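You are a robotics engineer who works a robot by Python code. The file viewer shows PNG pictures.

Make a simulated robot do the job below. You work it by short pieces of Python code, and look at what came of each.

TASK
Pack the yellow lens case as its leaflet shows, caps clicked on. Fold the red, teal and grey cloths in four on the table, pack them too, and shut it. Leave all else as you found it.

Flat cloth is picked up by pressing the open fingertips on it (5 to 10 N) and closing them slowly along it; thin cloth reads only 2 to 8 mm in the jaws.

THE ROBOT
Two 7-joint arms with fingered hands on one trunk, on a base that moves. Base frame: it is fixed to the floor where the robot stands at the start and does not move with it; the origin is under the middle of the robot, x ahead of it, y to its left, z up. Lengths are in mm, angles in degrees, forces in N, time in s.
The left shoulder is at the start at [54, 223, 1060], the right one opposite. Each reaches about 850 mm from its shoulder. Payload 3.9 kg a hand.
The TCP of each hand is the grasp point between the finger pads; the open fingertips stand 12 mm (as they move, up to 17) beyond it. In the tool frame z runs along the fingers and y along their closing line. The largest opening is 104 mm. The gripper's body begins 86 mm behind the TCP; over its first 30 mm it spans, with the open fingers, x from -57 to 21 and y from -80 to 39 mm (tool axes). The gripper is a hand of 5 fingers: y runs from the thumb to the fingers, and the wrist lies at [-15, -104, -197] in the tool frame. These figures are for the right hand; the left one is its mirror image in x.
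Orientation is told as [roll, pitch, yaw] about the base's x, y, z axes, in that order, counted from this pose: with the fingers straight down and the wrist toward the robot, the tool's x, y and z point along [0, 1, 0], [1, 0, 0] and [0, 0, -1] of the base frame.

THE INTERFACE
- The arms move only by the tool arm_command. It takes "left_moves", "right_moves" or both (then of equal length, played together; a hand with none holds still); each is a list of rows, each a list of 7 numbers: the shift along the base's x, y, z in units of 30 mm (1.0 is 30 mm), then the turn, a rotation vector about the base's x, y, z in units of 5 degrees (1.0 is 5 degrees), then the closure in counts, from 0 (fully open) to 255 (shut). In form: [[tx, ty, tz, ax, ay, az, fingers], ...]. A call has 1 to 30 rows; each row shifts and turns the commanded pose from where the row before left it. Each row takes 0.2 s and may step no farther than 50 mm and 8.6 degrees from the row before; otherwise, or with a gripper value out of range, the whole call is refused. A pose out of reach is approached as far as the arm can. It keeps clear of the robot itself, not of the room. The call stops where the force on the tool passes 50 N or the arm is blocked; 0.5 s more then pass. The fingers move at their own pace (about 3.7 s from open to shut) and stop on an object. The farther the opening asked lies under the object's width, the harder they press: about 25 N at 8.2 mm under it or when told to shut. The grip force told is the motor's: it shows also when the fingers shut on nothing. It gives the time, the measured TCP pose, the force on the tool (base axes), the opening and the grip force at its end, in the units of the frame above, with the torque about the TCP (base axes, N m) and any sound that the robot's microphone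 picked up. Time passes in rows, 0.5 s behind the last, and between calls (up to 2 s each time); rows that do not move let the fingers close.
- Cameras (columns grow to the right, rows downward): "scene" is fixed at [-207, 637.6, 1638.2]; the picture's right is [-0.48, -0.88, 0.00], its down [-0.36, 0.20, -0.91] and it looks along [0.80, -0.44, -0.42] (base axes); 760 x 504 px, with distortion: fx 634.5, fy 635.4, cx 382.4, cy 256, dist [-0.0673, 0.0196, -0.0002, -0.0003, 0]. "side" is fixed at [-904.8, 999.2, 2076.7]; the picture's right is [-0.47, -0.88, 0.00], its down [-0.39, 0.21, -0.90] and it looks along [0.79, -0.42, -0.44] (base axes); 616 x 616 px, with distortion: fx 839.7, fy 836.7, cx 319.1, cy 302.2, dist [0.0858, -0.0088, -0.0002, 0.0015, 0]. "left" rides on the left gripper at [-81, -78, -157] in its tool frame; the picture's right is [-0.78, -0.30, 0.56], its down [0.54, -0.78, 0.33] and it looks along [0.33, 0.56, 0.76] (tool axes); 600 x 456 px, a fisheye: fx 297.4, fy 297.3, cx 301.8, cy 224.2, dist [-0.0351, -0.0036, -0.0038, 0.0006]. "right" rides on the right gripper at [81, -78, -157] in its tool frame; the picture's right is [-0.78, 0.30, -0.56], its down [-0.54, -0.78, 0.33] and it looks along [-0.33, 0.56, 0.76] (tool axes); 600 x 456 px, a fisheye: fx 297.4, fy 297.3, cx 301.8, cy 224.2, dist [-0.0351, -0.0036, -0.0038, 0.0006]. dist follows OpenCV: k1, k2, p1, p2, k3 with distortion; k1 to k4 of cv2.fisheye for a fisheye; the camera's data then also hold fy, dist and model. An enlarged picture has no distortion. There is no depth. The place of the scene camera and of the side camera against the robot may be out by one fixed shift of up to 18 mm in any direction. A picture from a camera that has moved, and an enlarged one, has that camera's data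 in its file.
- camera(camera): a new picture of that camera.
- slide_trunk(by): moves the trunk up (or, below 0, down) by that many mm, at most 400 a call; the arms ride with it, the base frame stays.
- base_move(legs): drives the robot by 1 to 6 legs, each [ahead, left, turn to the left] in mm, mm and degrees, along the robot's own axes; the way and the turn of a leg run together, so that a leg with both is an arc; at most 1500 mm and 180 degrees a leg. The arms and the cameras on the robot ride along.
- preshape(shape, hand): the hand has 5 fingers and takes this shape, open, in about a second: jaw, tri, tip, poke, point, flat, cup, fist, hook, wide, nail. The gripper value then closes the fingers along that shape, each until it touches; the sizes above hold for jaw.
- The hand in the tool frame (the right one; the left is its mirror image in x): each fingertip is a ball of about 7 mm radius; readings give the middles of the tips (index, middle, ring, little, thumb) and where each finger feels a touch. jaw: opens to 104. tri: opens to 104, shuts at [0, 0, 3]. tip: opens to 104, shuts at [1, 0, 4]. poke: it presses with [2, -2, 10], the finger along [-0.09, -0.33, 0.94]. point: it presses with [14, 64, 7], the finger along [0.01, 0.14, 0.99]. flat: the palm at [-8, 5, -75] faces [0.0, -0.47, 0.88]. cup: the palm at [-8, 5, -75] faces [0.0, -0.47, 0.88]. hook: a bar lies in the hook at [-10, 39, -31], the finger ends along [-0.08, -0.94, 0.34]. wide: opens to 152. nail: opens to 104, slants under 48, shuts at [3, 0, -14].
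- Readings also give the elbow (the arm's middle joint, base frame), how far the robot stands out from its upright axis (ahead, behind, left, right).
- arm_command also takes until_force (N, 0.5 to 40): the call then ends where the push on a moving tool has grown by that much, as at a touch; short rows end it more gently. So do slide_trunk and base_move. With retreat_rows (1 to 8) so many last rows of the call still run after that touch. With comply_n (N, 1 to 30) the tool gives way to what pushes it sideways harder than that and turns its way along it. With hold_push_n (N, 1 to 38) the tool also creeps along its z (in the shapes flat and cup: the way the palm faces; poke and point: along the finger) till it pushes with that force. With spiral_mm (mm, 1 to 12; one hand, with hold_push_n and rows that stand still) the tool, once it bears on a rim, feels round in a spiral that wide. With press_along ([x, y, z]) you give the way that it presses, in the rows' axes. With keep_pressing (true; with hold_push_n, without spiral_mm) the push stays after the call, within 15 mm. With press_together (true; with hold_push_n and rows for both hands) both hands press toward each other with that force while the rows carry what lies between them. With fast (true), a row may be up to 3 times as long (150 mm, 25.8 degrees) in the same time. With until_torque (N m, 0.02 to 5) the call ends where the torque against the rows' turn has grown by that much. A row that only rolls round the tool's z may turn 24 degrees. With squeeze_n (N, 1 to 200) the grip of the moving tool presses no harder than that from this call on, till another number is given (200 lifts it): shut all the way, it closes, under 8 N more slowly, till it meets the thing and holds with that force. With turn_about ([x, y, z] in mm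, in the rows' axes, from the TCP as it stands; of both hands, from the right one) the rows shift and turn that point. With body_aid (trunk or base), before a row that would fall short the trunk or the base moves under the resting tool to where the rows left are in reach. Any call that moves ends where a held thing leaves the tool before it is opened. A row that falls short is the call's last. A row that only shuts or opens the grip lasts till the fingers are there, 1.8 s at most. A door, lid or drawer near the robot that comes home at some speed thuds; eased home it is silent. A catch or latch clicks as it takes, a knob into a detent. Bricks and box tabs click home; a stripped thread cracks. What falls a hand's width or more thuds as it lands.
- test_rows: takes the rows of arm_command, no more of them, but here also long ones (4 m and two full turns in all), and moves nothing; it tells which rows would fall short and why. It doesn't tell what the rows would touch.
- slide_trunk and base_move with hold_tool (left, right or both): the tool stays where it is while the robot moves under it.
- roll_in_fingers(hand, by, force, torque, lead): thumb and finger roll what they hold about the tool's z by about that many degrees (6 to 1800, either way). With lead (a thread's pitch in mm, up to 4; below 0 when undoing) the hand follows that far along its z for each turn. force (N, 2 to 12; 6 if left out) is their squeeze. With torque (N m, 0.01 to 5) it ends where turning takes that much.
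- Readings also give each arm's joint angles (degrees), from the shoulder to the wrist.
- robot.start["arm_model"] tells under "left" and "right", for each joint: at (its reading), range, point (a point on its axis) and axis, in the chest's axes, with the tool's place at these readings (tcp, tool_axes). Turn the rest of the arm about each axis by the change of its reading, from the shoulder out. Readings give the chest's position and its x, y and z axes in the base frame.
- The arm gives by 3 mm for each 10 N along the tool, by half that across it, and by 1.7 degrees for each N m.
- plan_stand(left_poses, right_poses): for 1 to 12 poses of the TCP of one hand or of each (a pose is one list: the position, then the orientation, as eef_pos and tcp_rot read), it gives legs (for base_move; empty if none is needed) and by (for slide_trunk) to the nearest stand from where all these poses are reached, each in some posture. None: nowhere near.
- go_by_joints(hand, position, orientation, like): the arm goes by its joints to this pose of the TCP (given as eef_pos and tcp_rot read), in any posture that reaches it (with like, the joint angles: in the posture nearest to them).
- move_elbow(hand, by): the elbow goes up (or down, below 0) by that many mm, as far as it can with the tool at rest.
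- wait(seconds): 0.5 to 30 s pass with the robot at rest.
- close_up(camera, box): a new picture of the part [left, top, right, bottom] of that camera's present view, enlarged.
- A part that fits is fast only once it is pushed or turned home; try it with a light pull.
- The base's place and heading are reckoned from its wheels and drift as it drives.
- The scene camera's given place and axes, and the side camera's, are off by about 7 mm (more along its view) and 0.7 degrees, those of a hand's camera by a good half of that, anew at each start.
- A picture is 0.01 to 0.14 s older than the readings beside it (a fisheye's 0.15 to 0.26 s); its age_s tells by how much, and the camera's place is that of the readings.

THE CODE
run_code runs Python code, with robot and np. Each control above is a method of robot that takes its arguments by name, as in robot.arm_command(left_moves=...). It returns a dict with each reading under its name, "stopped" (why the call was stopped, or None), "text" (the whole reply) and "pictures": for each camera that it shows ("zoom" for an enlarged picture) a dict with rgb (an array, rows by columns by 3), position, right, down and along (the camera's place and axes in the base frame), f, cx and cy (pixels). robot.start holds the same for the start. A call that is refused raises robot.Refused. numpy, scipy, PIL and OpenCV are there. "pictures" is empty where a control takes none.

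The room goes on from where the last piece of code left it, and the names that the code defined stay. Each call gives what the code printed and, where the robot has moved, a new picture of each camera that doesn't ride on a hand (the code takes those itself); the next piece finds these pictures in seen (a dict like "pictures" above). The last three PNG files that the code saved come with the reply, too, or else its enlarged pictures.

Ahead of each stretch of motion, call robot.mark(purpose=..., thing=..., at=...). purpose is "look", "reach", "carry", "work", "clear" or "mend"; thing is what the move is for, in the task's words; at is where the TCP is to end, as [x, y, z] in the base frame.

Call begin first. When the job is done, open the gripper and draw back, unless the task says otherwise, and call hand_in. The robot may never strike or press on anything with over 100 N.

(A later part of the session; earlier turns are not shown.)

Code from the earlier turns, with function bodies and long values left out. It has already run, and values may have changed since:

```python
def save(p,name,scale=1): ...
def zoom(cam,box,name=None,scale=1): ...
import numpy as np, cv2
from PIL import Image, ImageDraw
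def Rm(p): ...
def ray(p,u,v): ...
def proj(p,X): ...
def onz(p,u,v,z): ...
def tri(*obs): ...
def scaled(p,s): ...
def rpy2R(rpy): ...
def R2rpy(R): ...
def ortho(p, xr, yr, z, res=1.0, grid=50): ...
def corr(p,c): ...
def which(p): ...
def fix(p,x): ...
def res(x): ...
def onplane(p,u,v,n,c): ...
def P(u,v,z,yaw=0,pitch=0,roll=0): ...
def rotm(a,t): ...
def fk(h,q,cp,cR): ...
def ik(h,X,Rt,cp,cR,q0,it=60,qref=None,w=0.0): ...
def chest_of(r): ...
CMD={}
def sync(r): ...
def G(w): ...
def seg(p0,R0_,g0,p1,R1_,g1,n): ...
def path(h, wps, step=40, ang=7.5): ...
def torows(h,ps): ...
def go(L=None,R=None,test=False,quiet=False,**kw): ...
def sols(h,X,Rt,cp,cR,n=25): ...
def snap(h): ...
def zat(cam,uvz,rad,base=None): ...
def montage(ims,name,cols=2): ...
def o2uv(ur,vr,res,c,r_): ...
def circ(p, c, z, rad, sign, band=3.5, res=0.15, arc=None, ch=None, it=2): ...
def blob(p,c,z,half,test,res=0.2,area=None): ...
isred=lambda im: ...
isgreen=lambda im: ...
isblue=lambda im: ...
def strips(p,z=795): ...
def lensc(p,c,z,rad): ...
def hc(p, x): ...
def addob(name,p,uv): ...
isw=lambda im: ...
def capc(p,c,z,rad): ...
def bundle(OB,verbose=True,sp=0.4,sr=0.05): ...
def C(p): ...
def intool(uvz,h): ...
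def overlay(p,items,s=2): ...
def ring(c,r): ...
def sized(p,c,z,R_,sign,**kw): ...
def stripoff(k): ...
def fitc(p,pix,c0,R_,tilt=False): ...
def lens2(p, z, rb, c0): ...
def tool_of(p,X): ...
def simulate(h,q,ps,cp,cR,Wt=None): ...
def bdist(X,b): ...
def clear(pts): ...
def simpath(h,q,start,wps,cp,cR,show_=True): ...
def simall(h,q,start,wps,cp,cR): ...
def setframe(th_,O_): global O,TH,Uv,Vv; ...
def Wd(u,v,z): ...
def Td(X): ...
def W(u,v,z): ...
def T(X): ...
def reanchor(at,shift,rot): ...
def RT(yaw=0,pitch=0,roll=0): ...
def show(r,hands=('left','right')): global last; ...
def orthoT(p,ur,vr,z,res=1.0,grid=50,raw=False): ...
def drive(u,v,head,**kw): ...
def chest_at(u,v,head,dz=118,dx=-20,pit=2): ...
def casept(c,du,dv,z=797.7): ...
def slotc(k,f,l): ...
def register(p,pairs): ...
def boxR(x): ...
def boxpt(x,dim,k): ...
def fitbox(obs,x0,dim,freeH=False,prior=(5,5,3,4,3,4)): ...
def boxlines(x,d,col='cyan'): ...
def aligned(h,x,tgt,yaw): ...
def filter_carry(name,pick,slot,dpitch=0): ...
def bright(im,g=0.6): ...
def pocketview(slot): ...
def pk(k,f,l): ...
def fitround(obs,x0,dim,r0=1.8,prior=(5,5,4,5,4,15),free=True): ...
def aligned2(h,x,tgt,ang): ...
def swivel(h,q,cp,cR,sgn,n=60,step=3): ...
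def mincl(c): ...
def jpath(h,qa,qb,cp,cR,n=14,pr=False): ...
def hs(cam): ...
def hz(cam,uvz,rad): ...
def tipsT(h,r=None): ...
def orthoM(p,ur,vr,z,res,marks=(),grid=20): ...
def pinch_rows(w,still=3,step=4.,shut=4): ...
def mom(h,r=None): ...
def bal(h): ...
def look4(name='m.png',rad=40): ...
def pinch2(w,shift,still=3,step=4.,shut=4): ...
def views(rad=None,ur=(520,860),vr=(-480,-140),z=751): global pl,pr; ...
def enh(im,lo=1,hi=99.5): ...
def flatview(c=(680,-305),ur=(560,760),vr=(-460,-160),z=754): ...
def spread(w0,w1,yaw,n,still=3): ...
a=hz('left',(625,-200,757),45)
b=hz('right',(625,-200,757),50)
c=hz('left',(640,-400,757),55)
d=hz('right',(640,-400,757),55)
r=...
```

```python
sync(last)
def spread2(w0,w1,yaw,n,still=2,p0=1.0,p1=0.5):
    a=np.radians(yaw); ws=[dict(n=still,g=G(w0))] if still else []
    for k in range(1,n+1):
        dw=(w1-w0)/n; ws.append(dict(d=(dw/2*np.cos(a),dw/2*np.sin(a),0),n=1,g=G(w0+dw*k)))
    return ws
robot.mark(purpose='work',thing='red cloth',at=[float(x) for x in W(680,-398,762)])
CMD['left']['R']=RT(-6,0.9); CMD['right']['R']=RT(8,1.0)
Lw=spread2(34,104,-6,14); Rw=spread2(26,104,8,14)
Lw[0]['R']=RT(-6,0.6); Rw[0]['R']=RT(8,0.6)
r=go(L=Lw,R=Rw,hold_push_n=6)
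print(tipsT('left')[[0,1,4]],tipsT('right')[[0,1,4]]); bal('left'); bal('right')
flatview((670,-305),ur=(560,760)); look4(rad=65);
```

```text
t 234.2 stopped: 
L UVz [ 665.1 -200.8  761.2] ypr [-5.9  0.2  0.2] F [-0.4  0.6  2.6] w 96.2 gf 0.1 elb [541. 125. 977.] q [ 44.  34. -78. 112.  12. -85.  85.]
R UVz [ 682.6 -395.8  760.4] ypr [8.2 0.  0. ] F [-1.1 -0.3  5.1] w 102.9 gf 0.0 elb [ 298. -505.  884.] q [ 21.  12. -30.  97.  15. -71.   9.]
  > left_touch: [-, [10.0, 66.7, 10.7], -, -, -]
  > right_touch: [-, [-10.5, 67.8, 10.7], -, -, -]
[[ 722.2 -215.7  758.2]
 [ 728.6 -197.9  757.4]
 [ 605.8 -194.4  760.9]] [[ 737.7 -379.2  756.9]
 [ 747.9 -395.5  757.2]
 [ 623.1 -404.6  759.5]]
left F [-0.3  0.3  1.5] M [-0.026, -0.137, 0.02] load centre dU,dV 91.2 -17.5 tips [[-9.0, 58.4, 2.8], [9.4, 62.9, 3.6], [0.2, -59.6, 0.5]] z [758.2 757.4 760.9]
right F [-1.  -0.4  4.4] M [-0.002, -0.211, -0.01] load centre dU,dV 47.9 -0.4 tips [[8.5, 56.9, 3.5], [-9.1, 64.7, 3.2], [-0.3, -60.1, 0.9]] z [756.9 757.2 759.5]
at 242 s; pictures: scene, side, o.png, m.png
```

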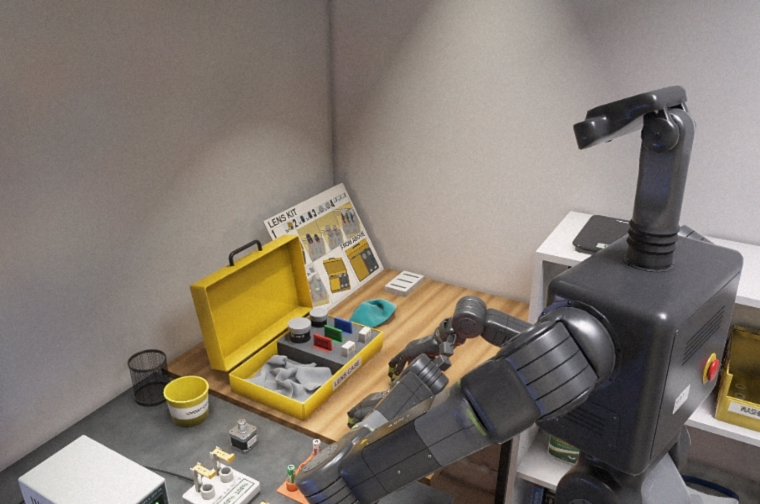

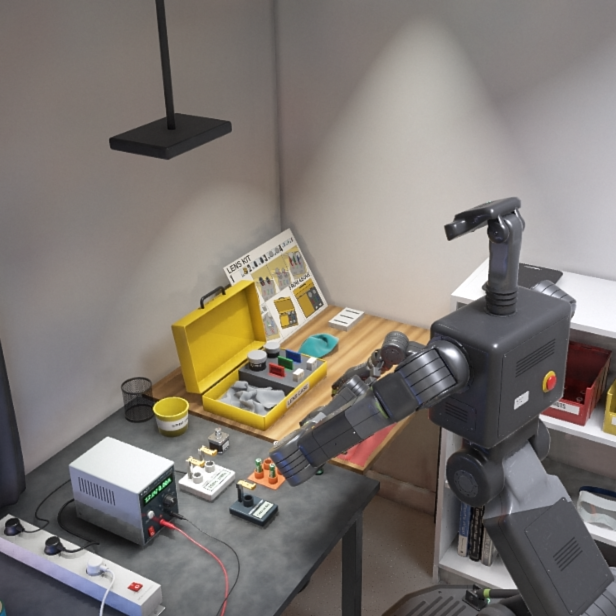

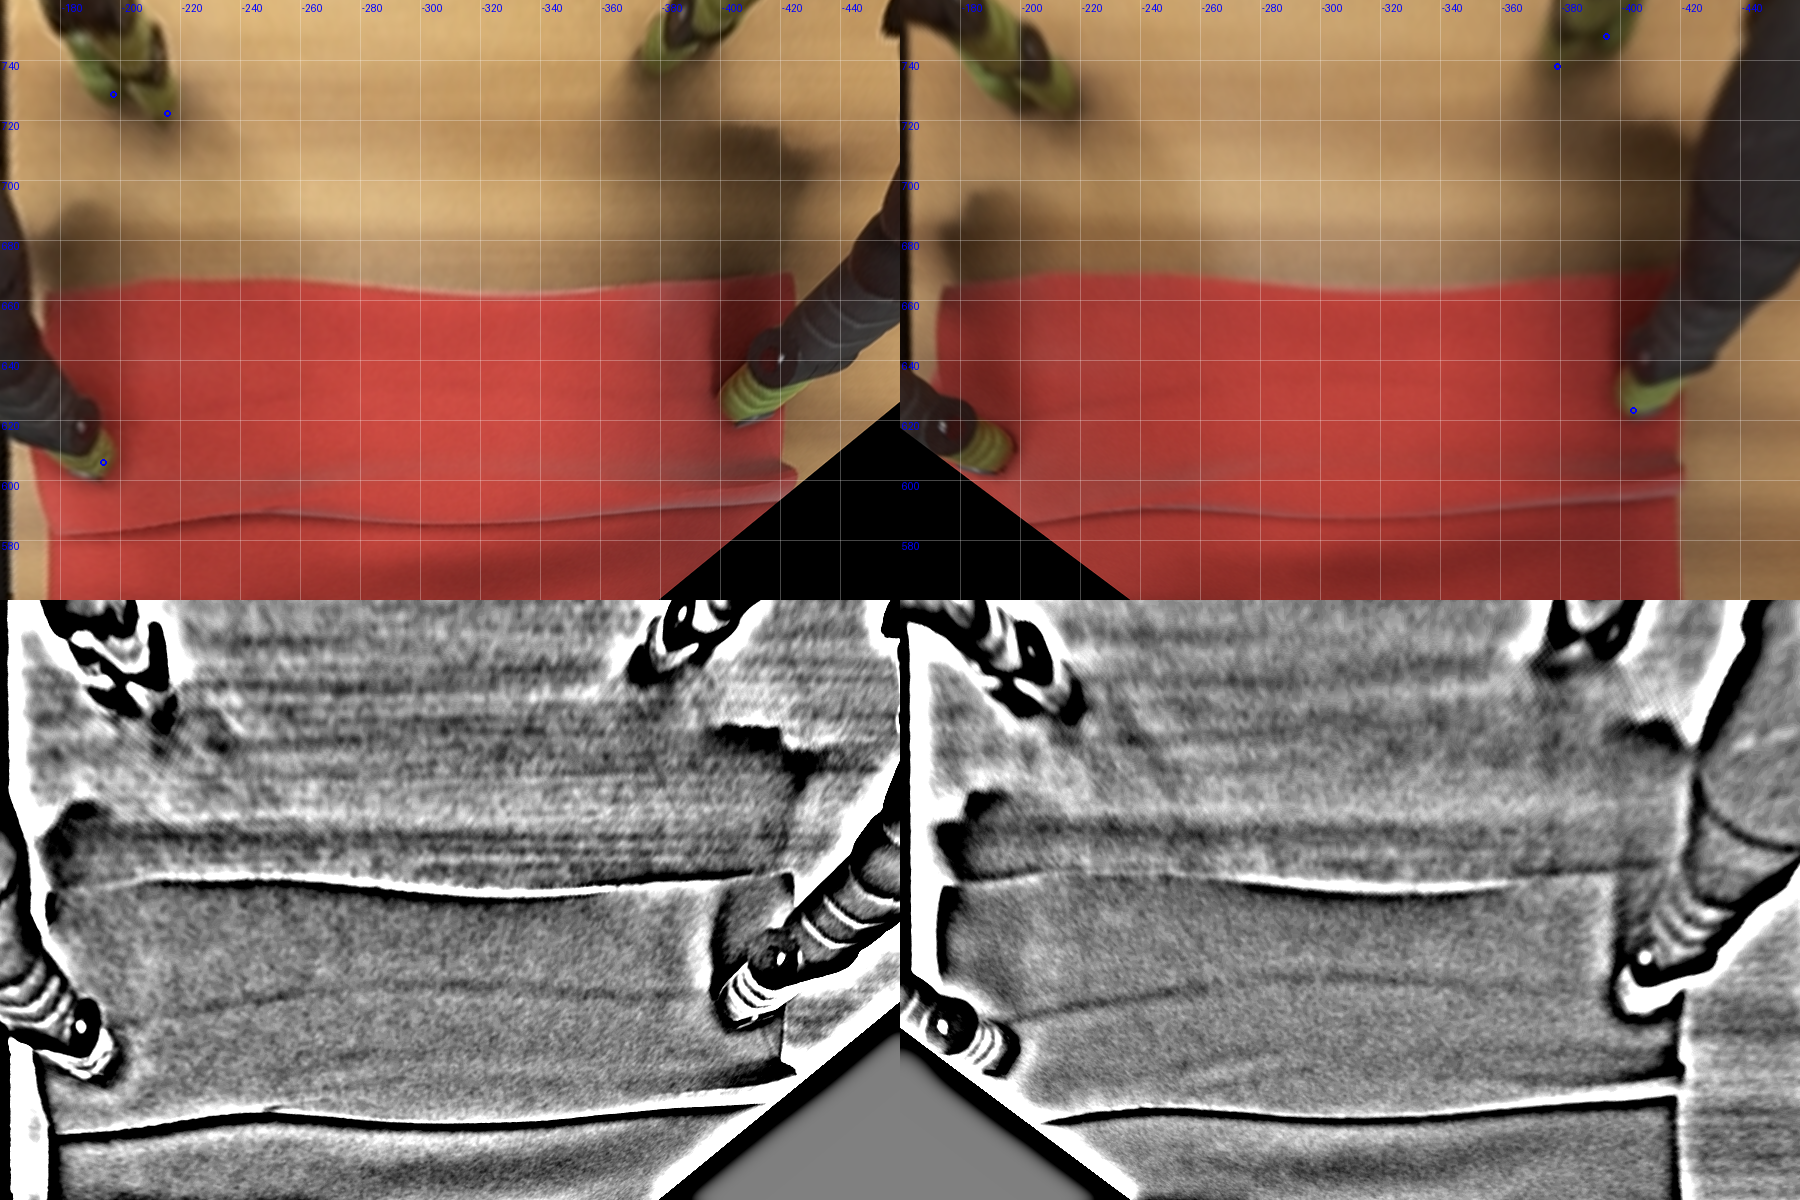

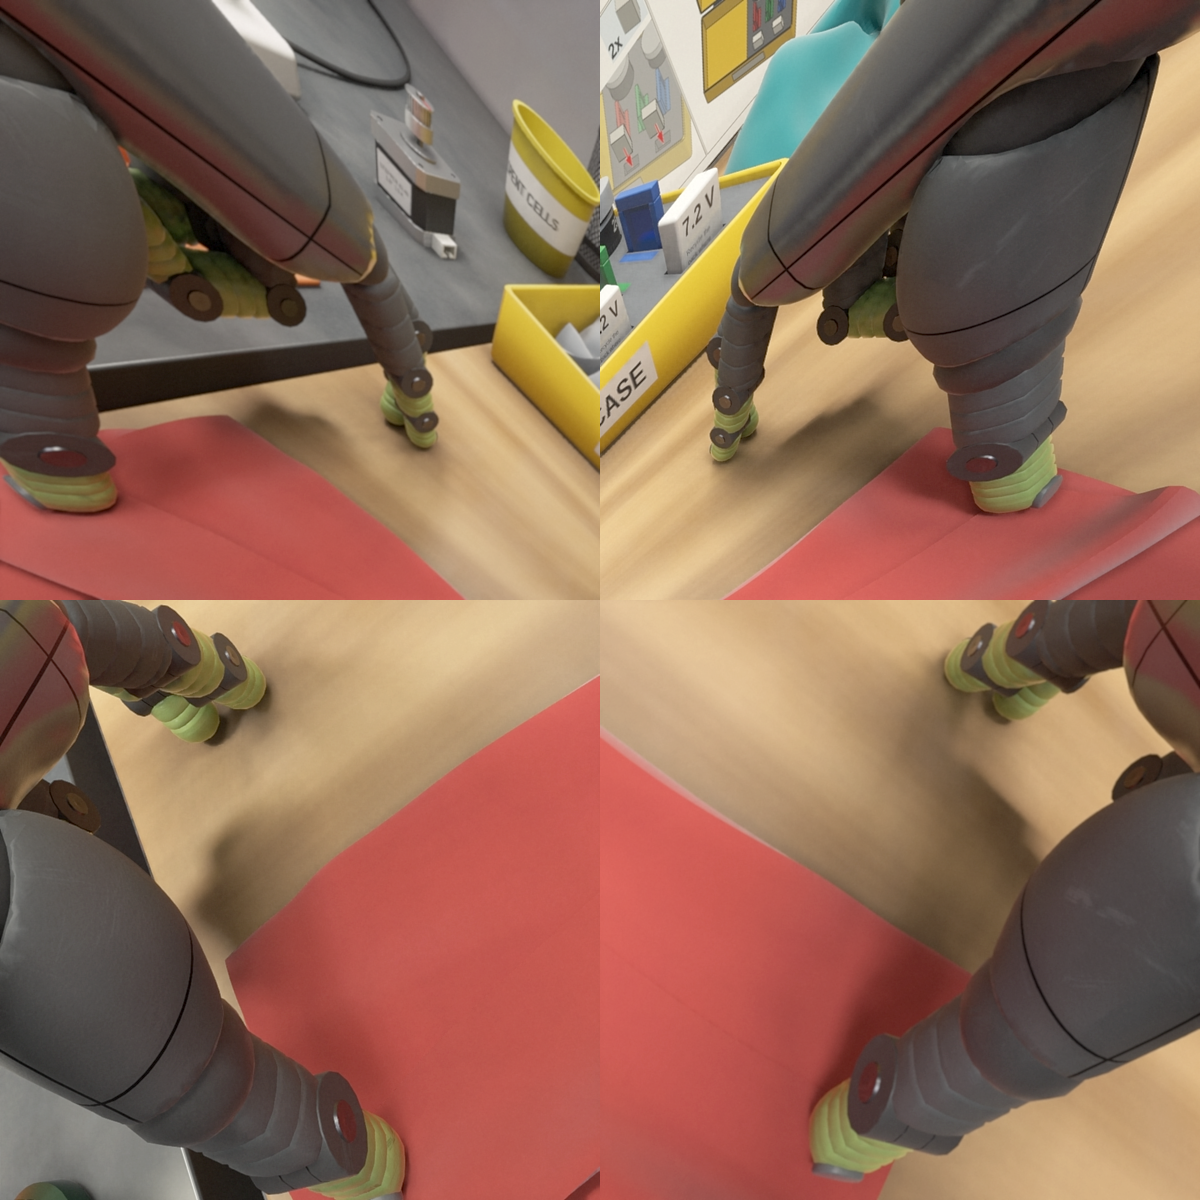

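```python
sync(last)
robot.mark(purpose='mend',thing='red cloth',at=[float(x) for x in W(676,-202,762)])
r=go(L=[dict(d=(0,0,10),g=0,n=1),dict(d=(9,-2,0),R=RT(-6,-0.3),g=0,n=1),dict(d=(0,0,-7),n=1)])
print(tipsT('left')[[0,1,4]])
a=hz('left',(625,-205,753),45); b=hz('right',(635,-400,753),45); c=hz('right',(625,-205,753),45); d=hz('left',(635,-400,753),45)
ims=[]
for p,vr,h in ((a,(-250,-170),'left'),(c,(-250,-170),'left'),(b,(-440,-360),'right'),(d,(-440,-360),'right')):
    o=orthoM(p,(590,680),vr,753,0.18,tipsT(h)[[4]],grid=10); ims+= [o]
ims+=[enh(orthoT(p,(590,680),vr,753,0.18,raw=True)) for p,vr in ((a,(-250,-170)),(c,(-250,-170)),(b,(-440,-360)),(d,(-440,-360)))]
montage(ims,'o.png',4)
```

```text
t 244.1 stopped: 
L UVz [ 675.2 -202.   762.5] ypr [-5.9  0.6  0. ] F [0.4 0.5 0. ] w 95.9 gf 0.1 elb [544. 124. 979.] q [ 45.  34. -77. 110.  13. -84.  83.]
  > right_touch: [-, [-10.7, 61.4, 11.9], -, -, -]
[[ 732.4 -217.   759.1]
 [ 735.4 -198.9  758. ]
 [ 616.3 -196.1  761.9]]
at 248 s; pictures: scene, side, o.png
```

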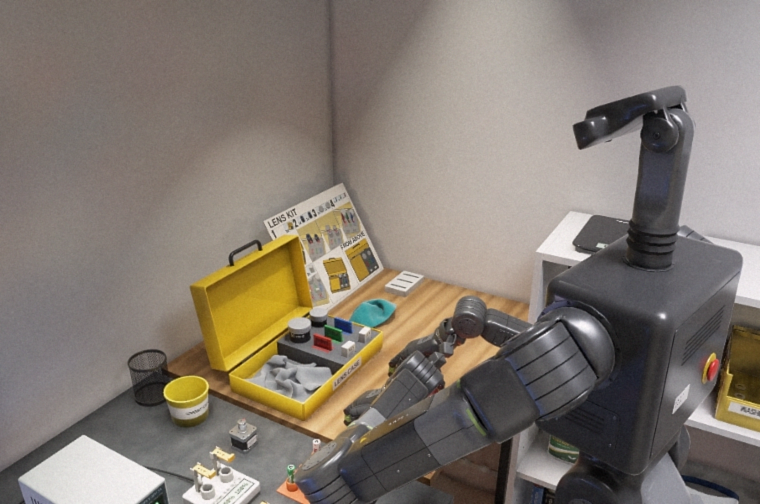

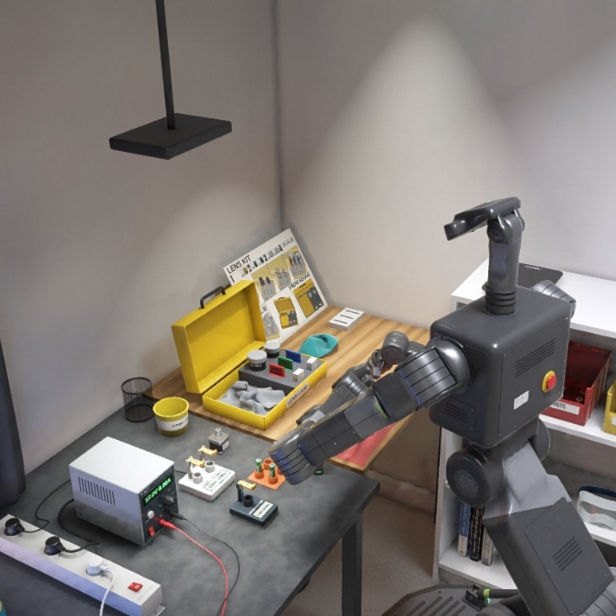

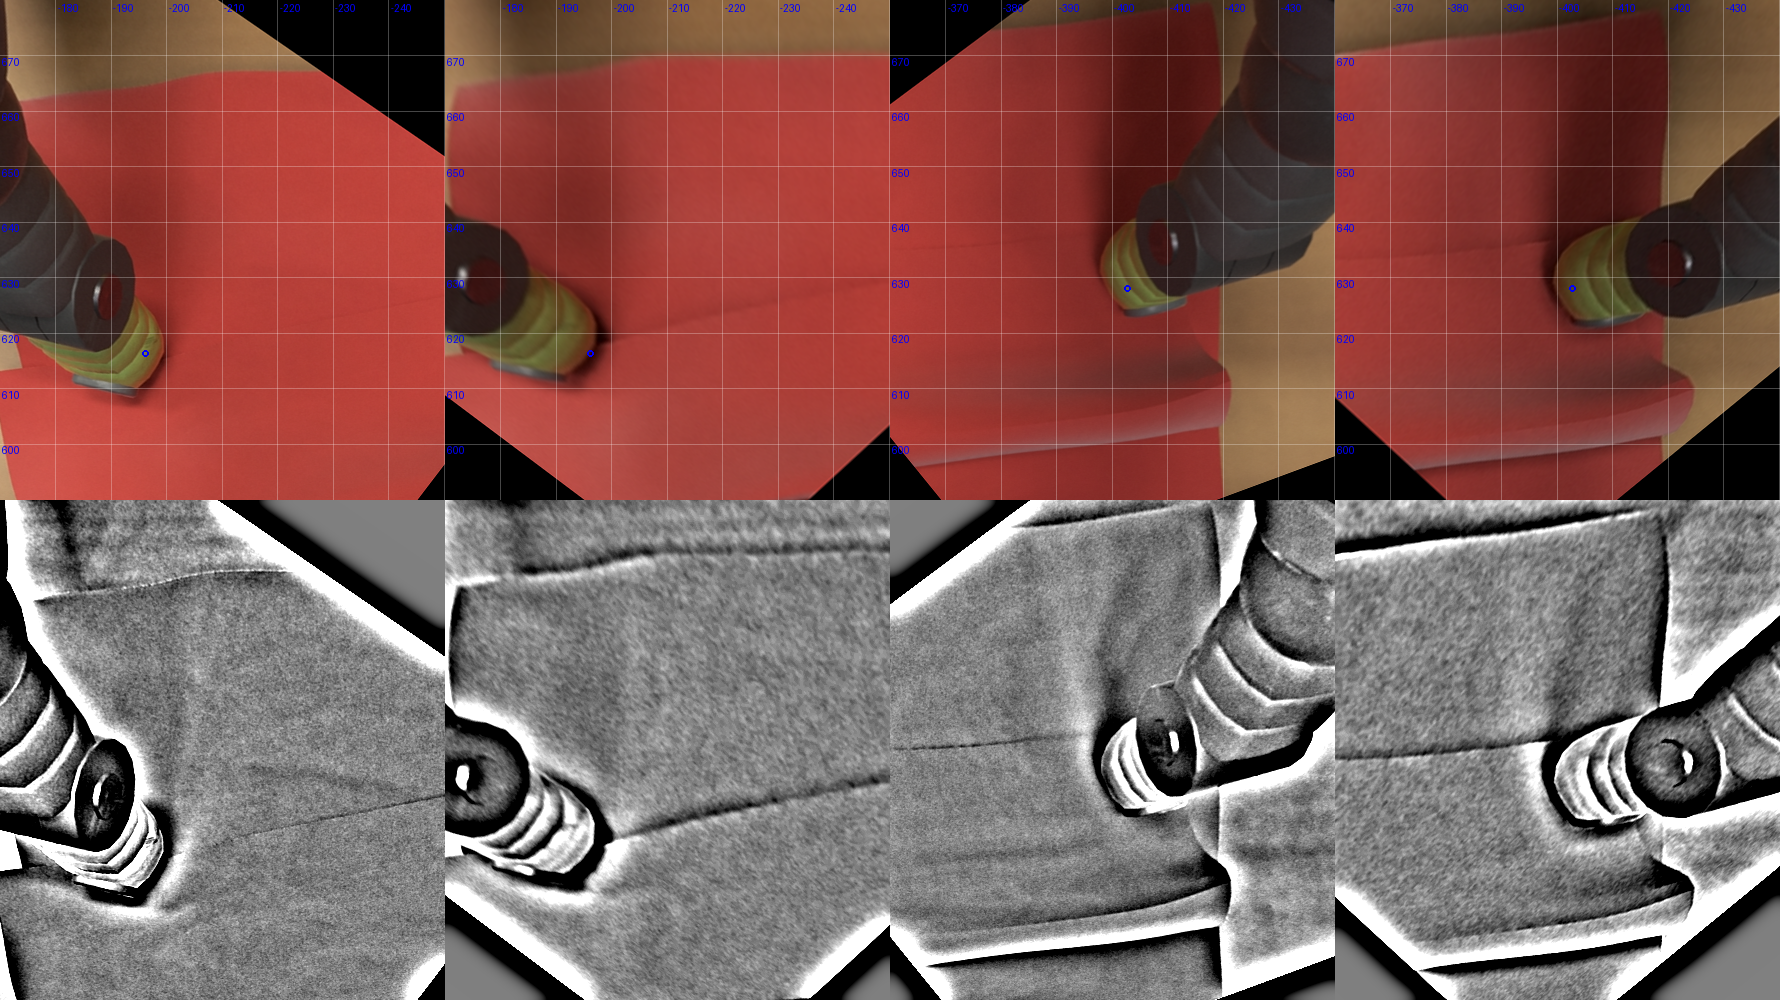

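```python
sync(last)
r=go(L=[dict(d=(0,0,5),g=0,n=1),dict(d=(3,-1,0),R=RT(-6,-0.3),n=1),dict(d=(0,0,-5),n=1)],R=[dict(d=(0,0,12),g=0,n=1),dict(d=(12,1,0),R=RT(8,-0.3),n=1),dict(d=(0,0,-8),n=1)])
print(tipsT('left')[[0,1,4]],tipsT('right')[[0,1,4]])
sync(last)
def close_rows(w0,w1,yaw,p0,p1,still=2,step=5.,shift=(0,0,0),shut=0):
    ws=[dict(n=still,g=G(w0),R=RT(yaw,p0))] if still else []
    n=int(round((w0-w1)/step))
    for k in range(1,n+1):
        ws.append(dict(d=tuple(np.array(shift,float)/n),n=1,g=G(w0+(w1-w0)*k/n),R=RT(yaw,p0+(p1-p0)*min(1,k/n*1.3))))
    if shut: ws.append(dict(n=shut,g=255))
    return ws
robot.mark(purpose='mend',thing='red cloth',at=[float(x) for x in W(680,-203,762)])
r=go(L=close_rows(100,14,-6,-0.6,0.5,shut=4),R=close_rows(100,14,8,-0.6,0.5,shut=4),hold_push_n=7,squeeze_n=20)
flatview((660,-305),ur=(560,760)); look4(rad=50);
```

```text
t 251.4 stopped: 
L UVz [ 678.9 -204.2  762.4] ypr [-6.4 -0.4  0.2] F [0.1 0.5 0.1] w 95.9 gf 0.0 elb [543. 123. 978.] q [ 45.  34. -77. 110.  12. -84.  83.]
R UVz [ 695.2 -394.6  762.2] ypr [7.7 0.5 0. ] F [0.  0.  0.5] w 98.0 gf 0.1 elb [ 314. -516.  893.] q [ 25.  13. -33.  95.  16. -71.  12.]
[[ 736.  -219.7  760. ]
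 [ 739.2 -201.6  758.9]
 [ 620.1 -197.8  760.8]] [[ 751.  -378.3  758.5]
 [ 755.  -396.   757.9]
 [ 636.  -403.1  761.6]]
t 259.9 stopped: 
L UVz [ 679.3 -203.7  761.1] ypr [-5.9 -0.1 -0.2] F [0.6 1.7 7.1] w 8.0 gf 20.1 elb [542. 123. 977.] q [ 44.  34. -76. 109.  12. -83.  83.]
R UVz [ 695.6 -394.2  761.2] ypr [ 8.  -0.1  0.3] F [-0.8  0.2  7.6] w 5.6 gf 20.1 elb [ 313. -516.  893.] q [ 24.  13. -33.  94.  17. -70.  12.]
  > left_touch: [[-5.0, 10.5, 11.2], -, -, -, -]
  > right_touch: [[4.6, 11.9, 10.7], -, -, -, -]
at 260 s; pictures: scene, side, o.png, m.png
```

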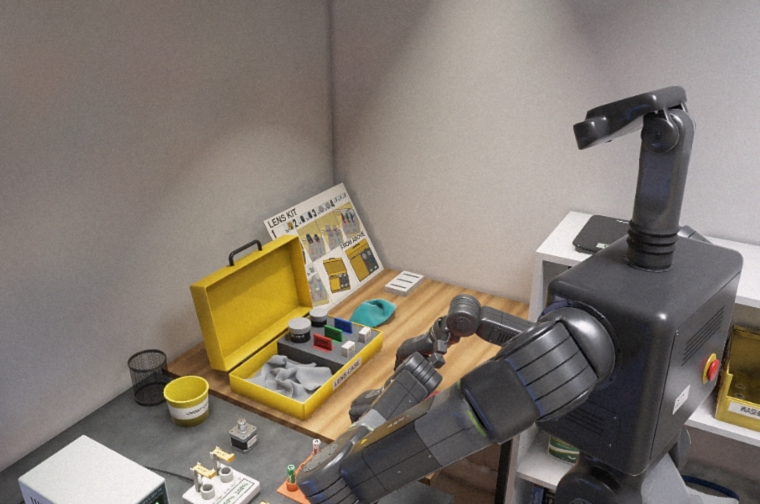

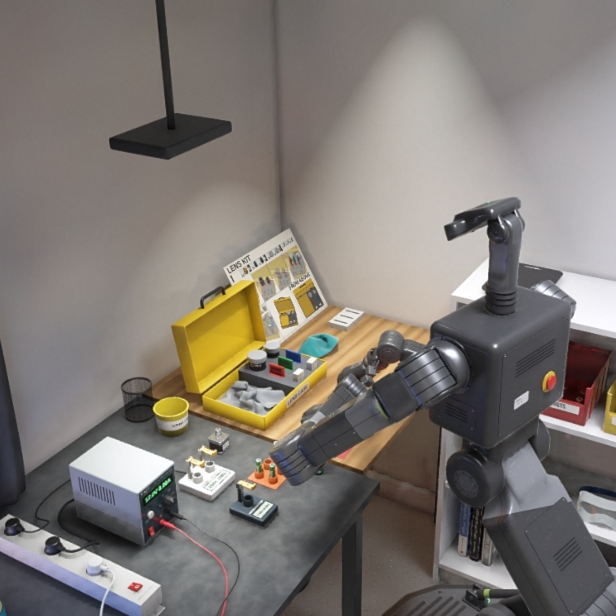

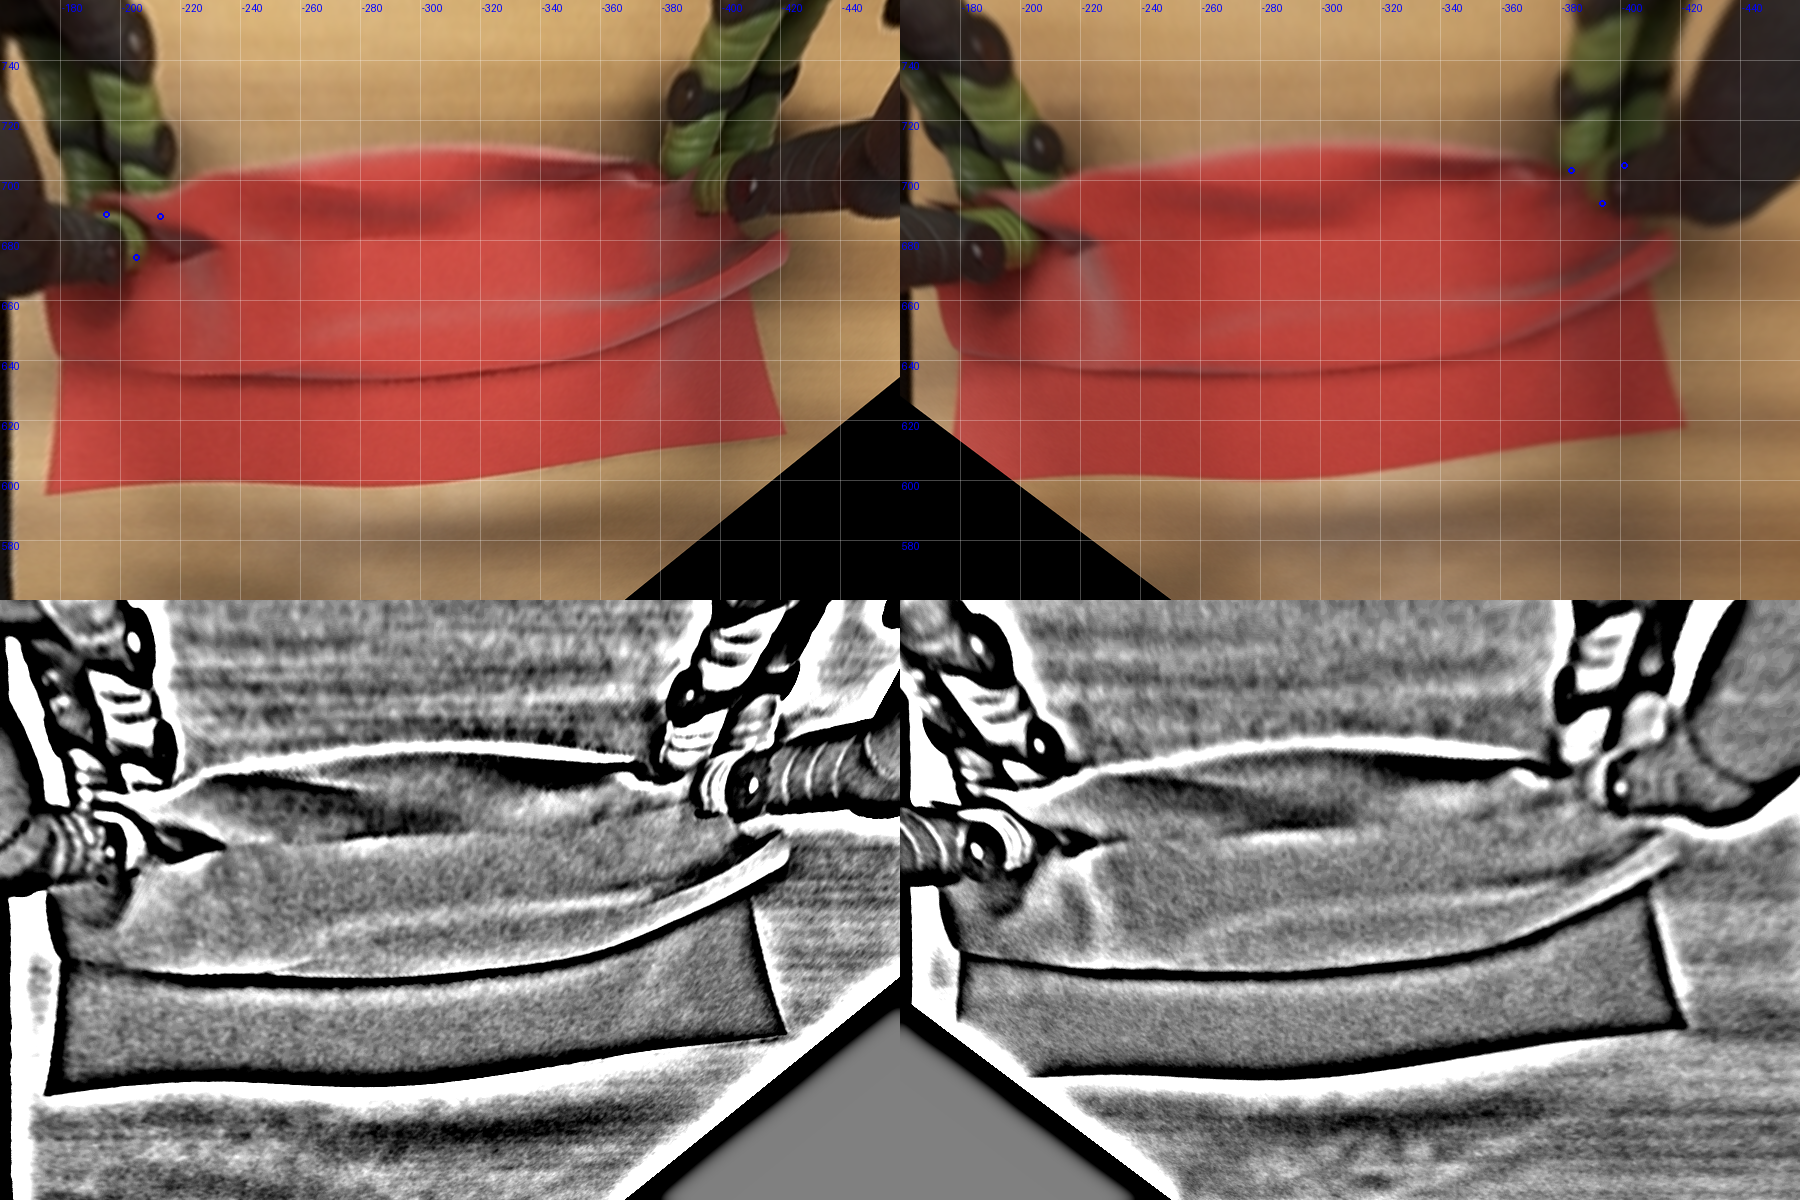

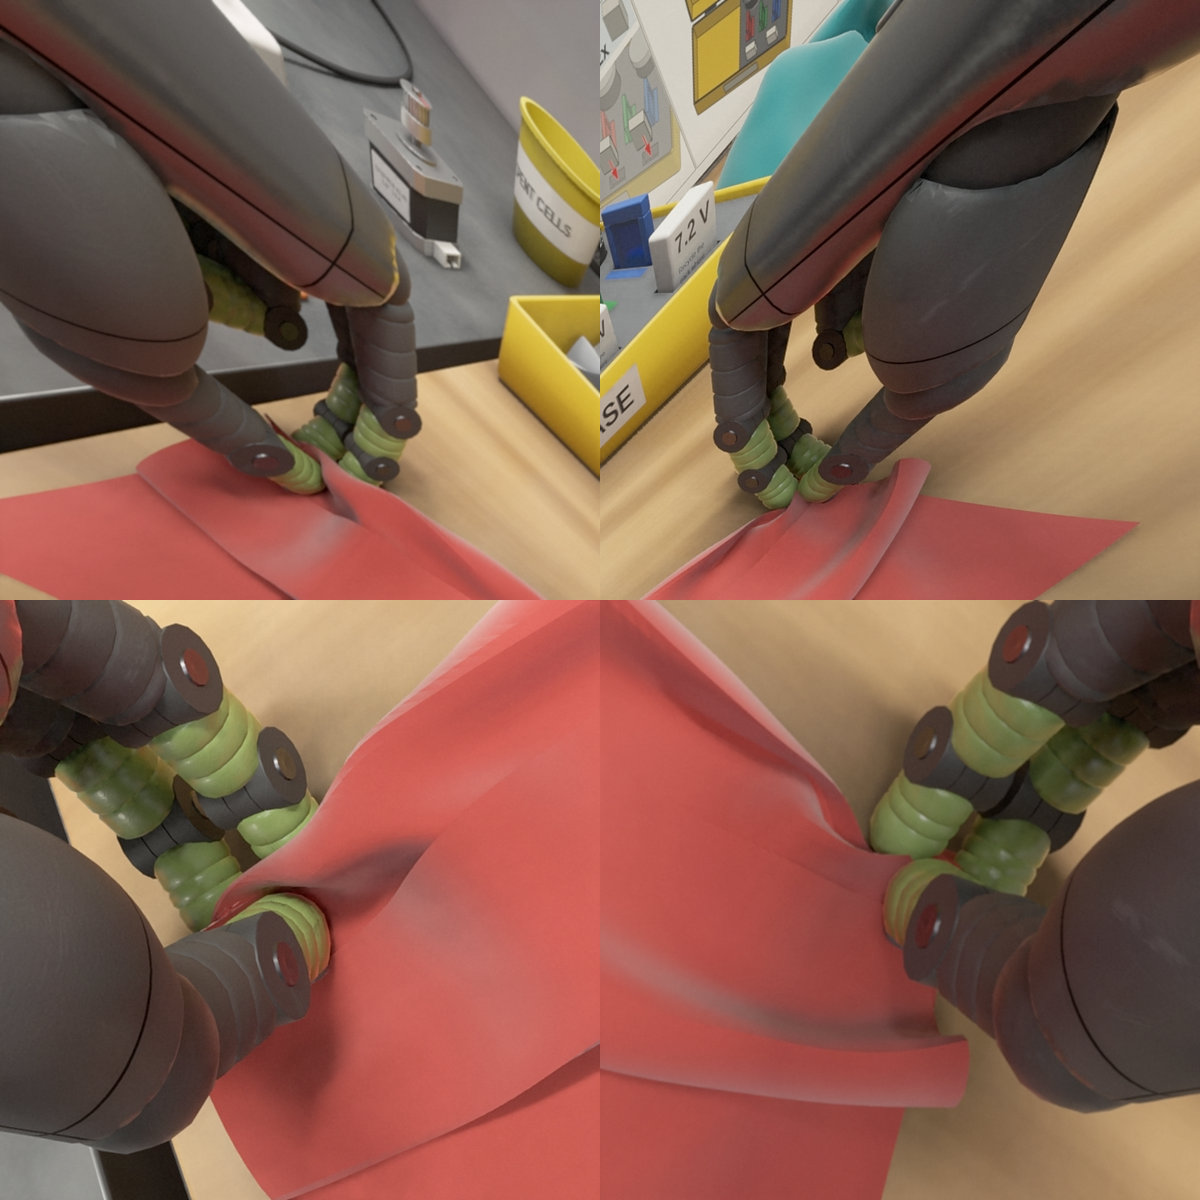

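```python
sync(last)
robot.mark(purpose='mend',thing='red cloth',at=[float(x) for x in W(688,-215,875)])
r=go(L=[dict(d=(0,0,20),g=255,n=2),dict(p=(686,-214,880),R=RT(-10,0),n=5)],R=[dict(d=(0,0,20),g=255,n=2),dict(p=(690,-410,880),R=RT(10,0),n=5)])
views(80,ur=(540,800))
```

```text
t 262.5 stopped: 
L UVz [ 685.8 -213.6  876.7] ypr [-9.9  0.4  0.2] F [0.2 0.1 0. ] w 5.6 gf 19.6 elb [ 576.  115. 1019.] q [ 55.  34. -69. 119.  26. -95.  76.]
R UVz [ 689.8 -410.8  875.6] ypr [10.3  0.4 -0.1] F [0.4 0.2 0. ] w 5.2 gf 19.8 elb [ 348. -539.  919.] q [ 33.  16. -29. 106.  25. -88.  11.]
at 264 s; pictures: scene, side, o.png, h.png, m.png
```

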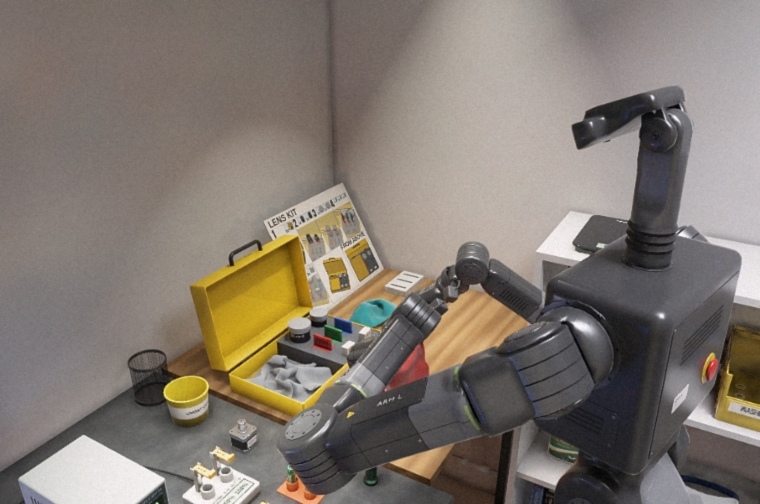

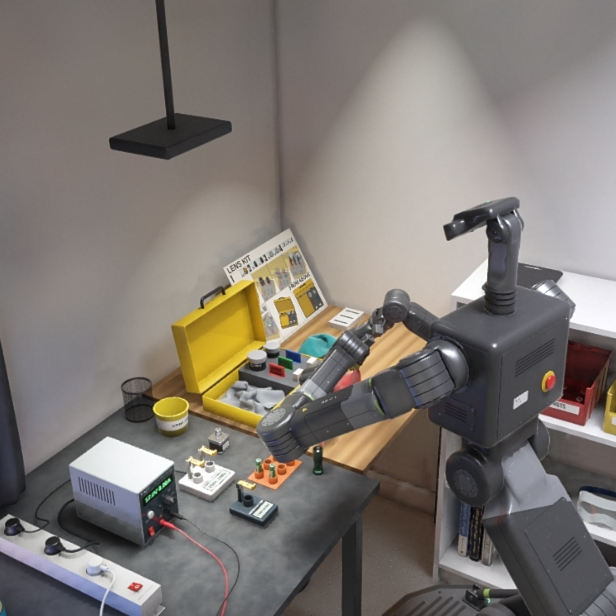

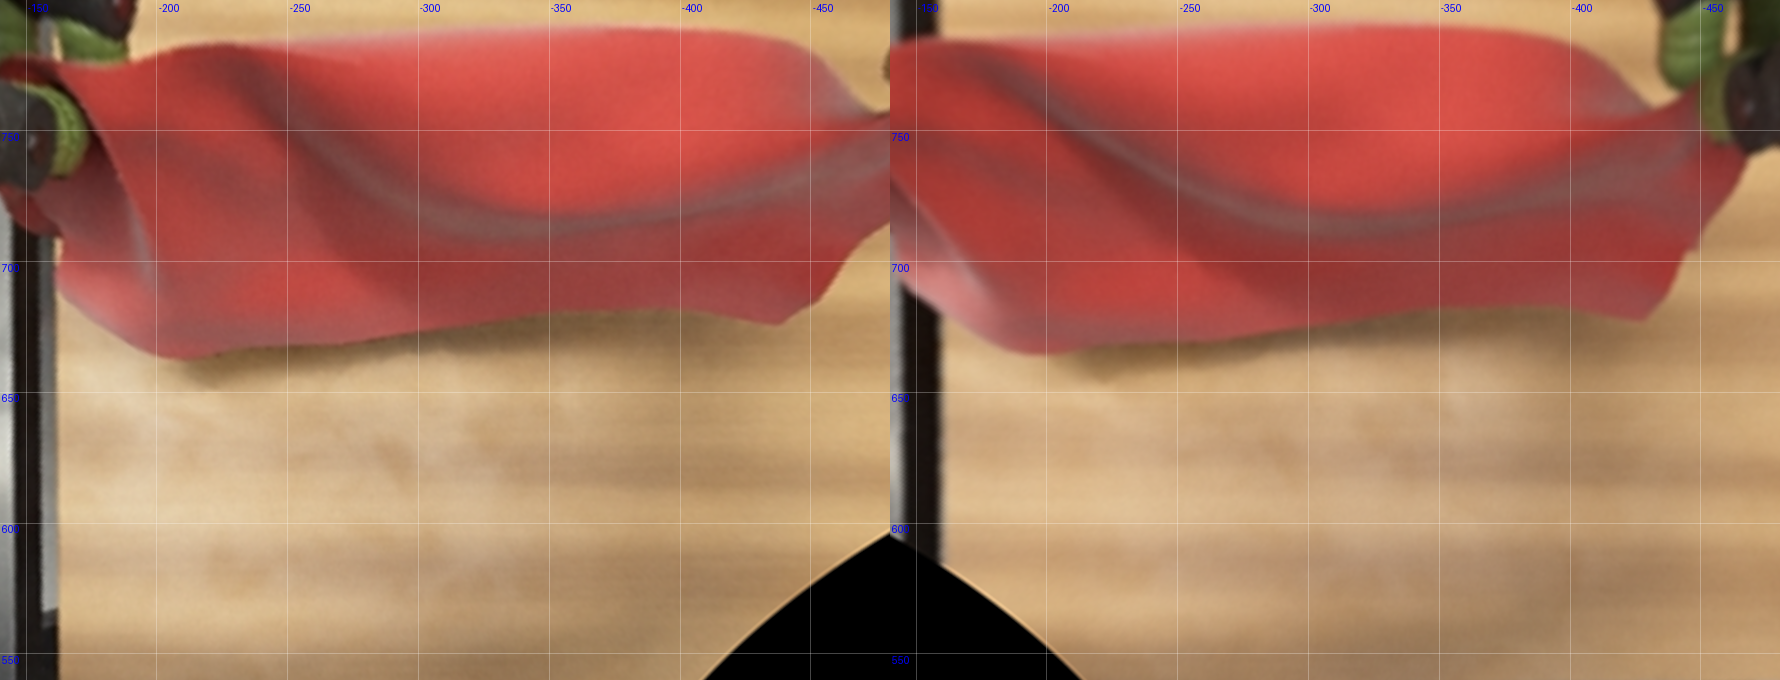

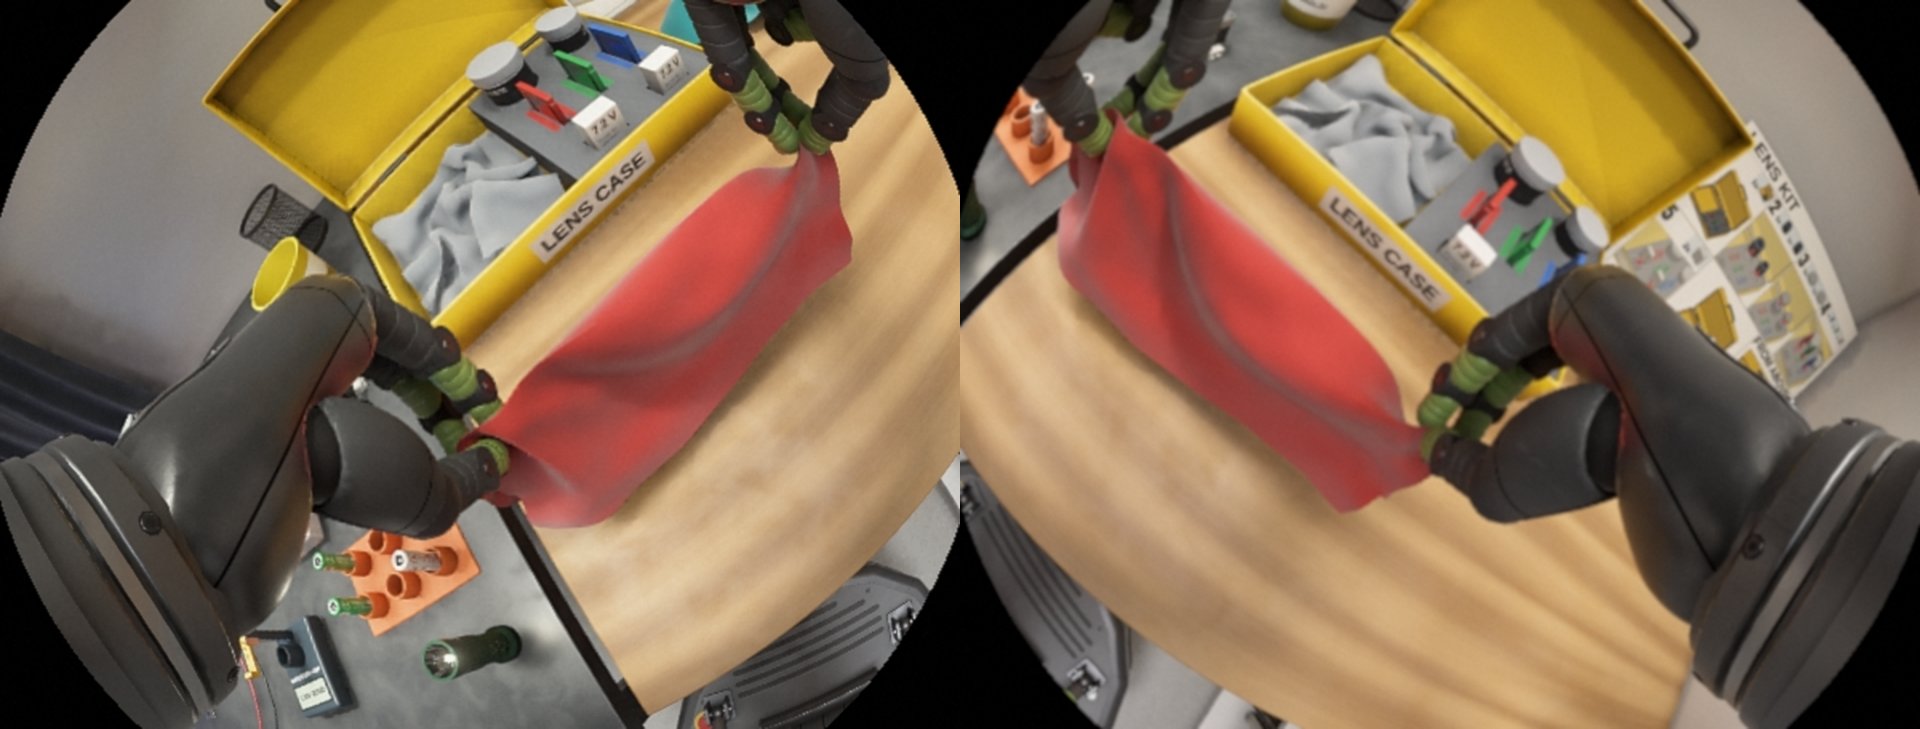

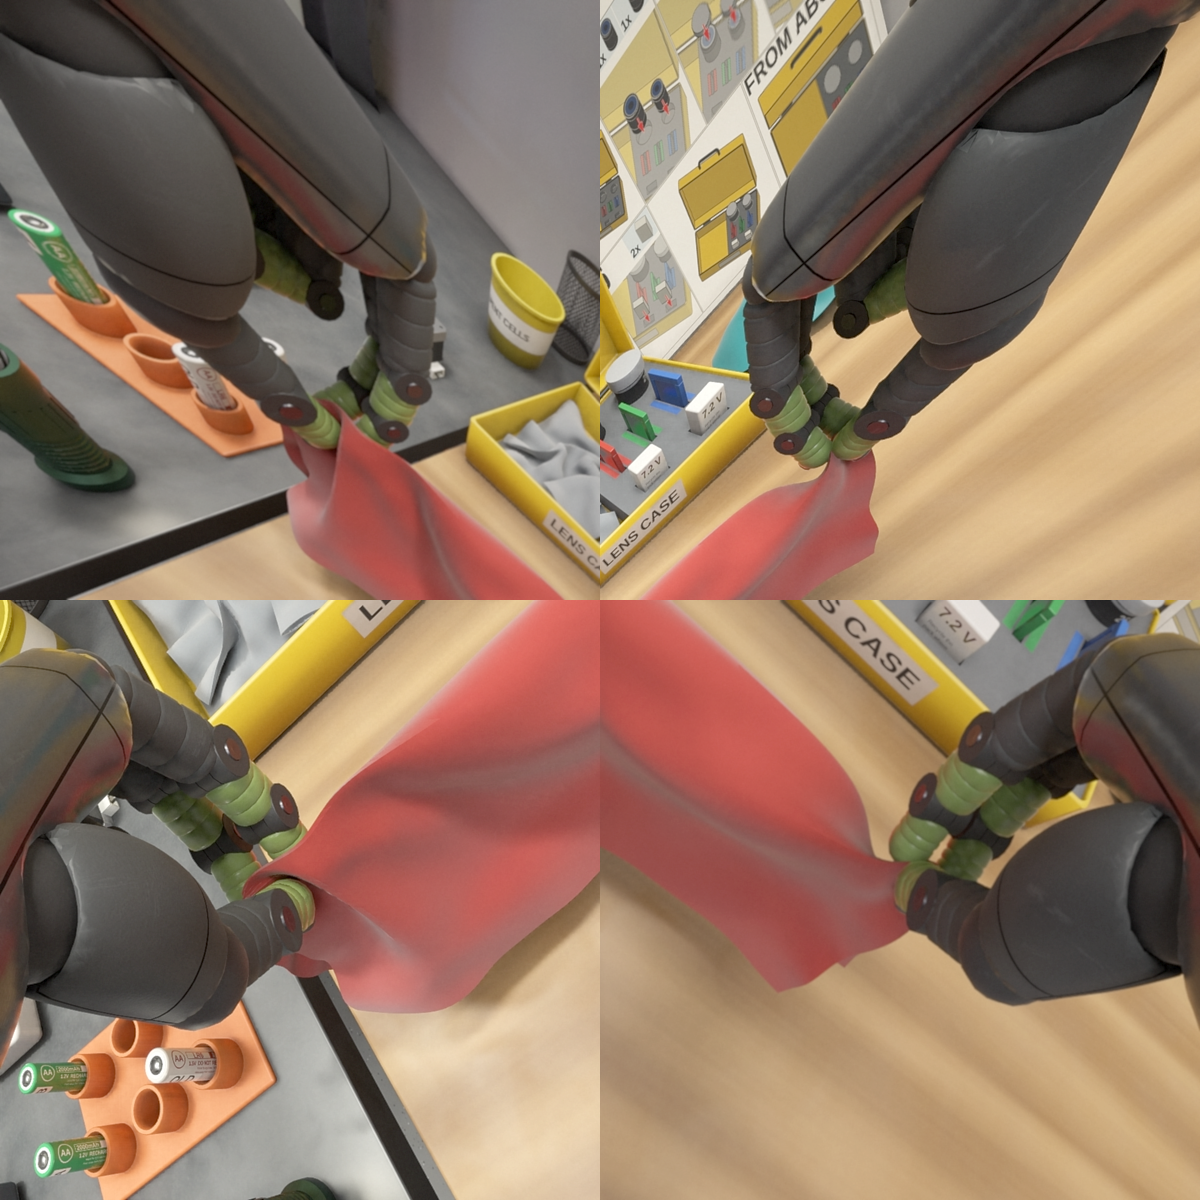

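```python
sync(last); cp,cR=chest_of(last)
q=np.array(last['right_joint angles']); X,Rt,pts,_=fk('right',q,cp,cR)
simpath('right',q,(X,Rt),[('back',(635,-418,868),RT(10,-8)),('land',(765,-420,769),RT(10,0))],cp,cR)
robot.mark(purpose='work',thing='red cloth',at=[float(x) for x in W(765,-215,768)])
Lw=[dict(p=(640,-214,872),R=RT(-10,-8),g=255,n=3),dict(p=(655,-215,850),n=2),dict(p=(700,-215,808),n=3),dict(p=(735,-215,778),R=RT(-10,-2),n=3),dict(p=(765,-215,768),R=RT(-10,0),n=3)]
Rw=[dict(p=(640,-417,872),R=RT(10,-8),g=255,n=3),dict(p=(655,-419,850),n=2),dict(p=(700,-420,808),n=3),dict(p=(735,-420,778),R=RT(10,-2),n=3),dict(p=(765,-420,768),R=RT(10,0),n=3)]
r=go(L=Lw,R=Rw)
flatview((720,-318),ur=(620,820),vr=(-470,-170)); look4(rad=60);
```

```text
back err 0.3 q [ 19.  22. -25. 122.  22. -80.  13.] elb [ 268. -557.  894.] {'shelf': 22, 'scale': 98, 'wall': 292, 'lid': 436}
land err 0.2 q [ 36.  10. -31.  77.  23. -65.   3.] elb [ 371. -512.  922.] {'shelf': 29, 'scale': 102, 'wall': 299, 'lid': 323}
t 267.8 stopped: 
L UVz [ 763.9 -214.7  768.6] ypr [-10.    0.   -0.4] F [ 0.1  0.1 -0.1] w 5.6 gf 19.7 elb [ 569.  106. 1002.] q [ 52.  32. -75.  95.  21. -71.  73.]
R UVz [ 764.2 -419.1  768.6] ypr [10.   0.1 -0.2] F [0.7 0.2 0.5] w 5.2 gf 20.0 elb [ 372. -524.  927.] q [ 37.  12. -35.  78.  24. -64.   6.]
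at 268 s; pictures: scene, side, o.png, m.png
```

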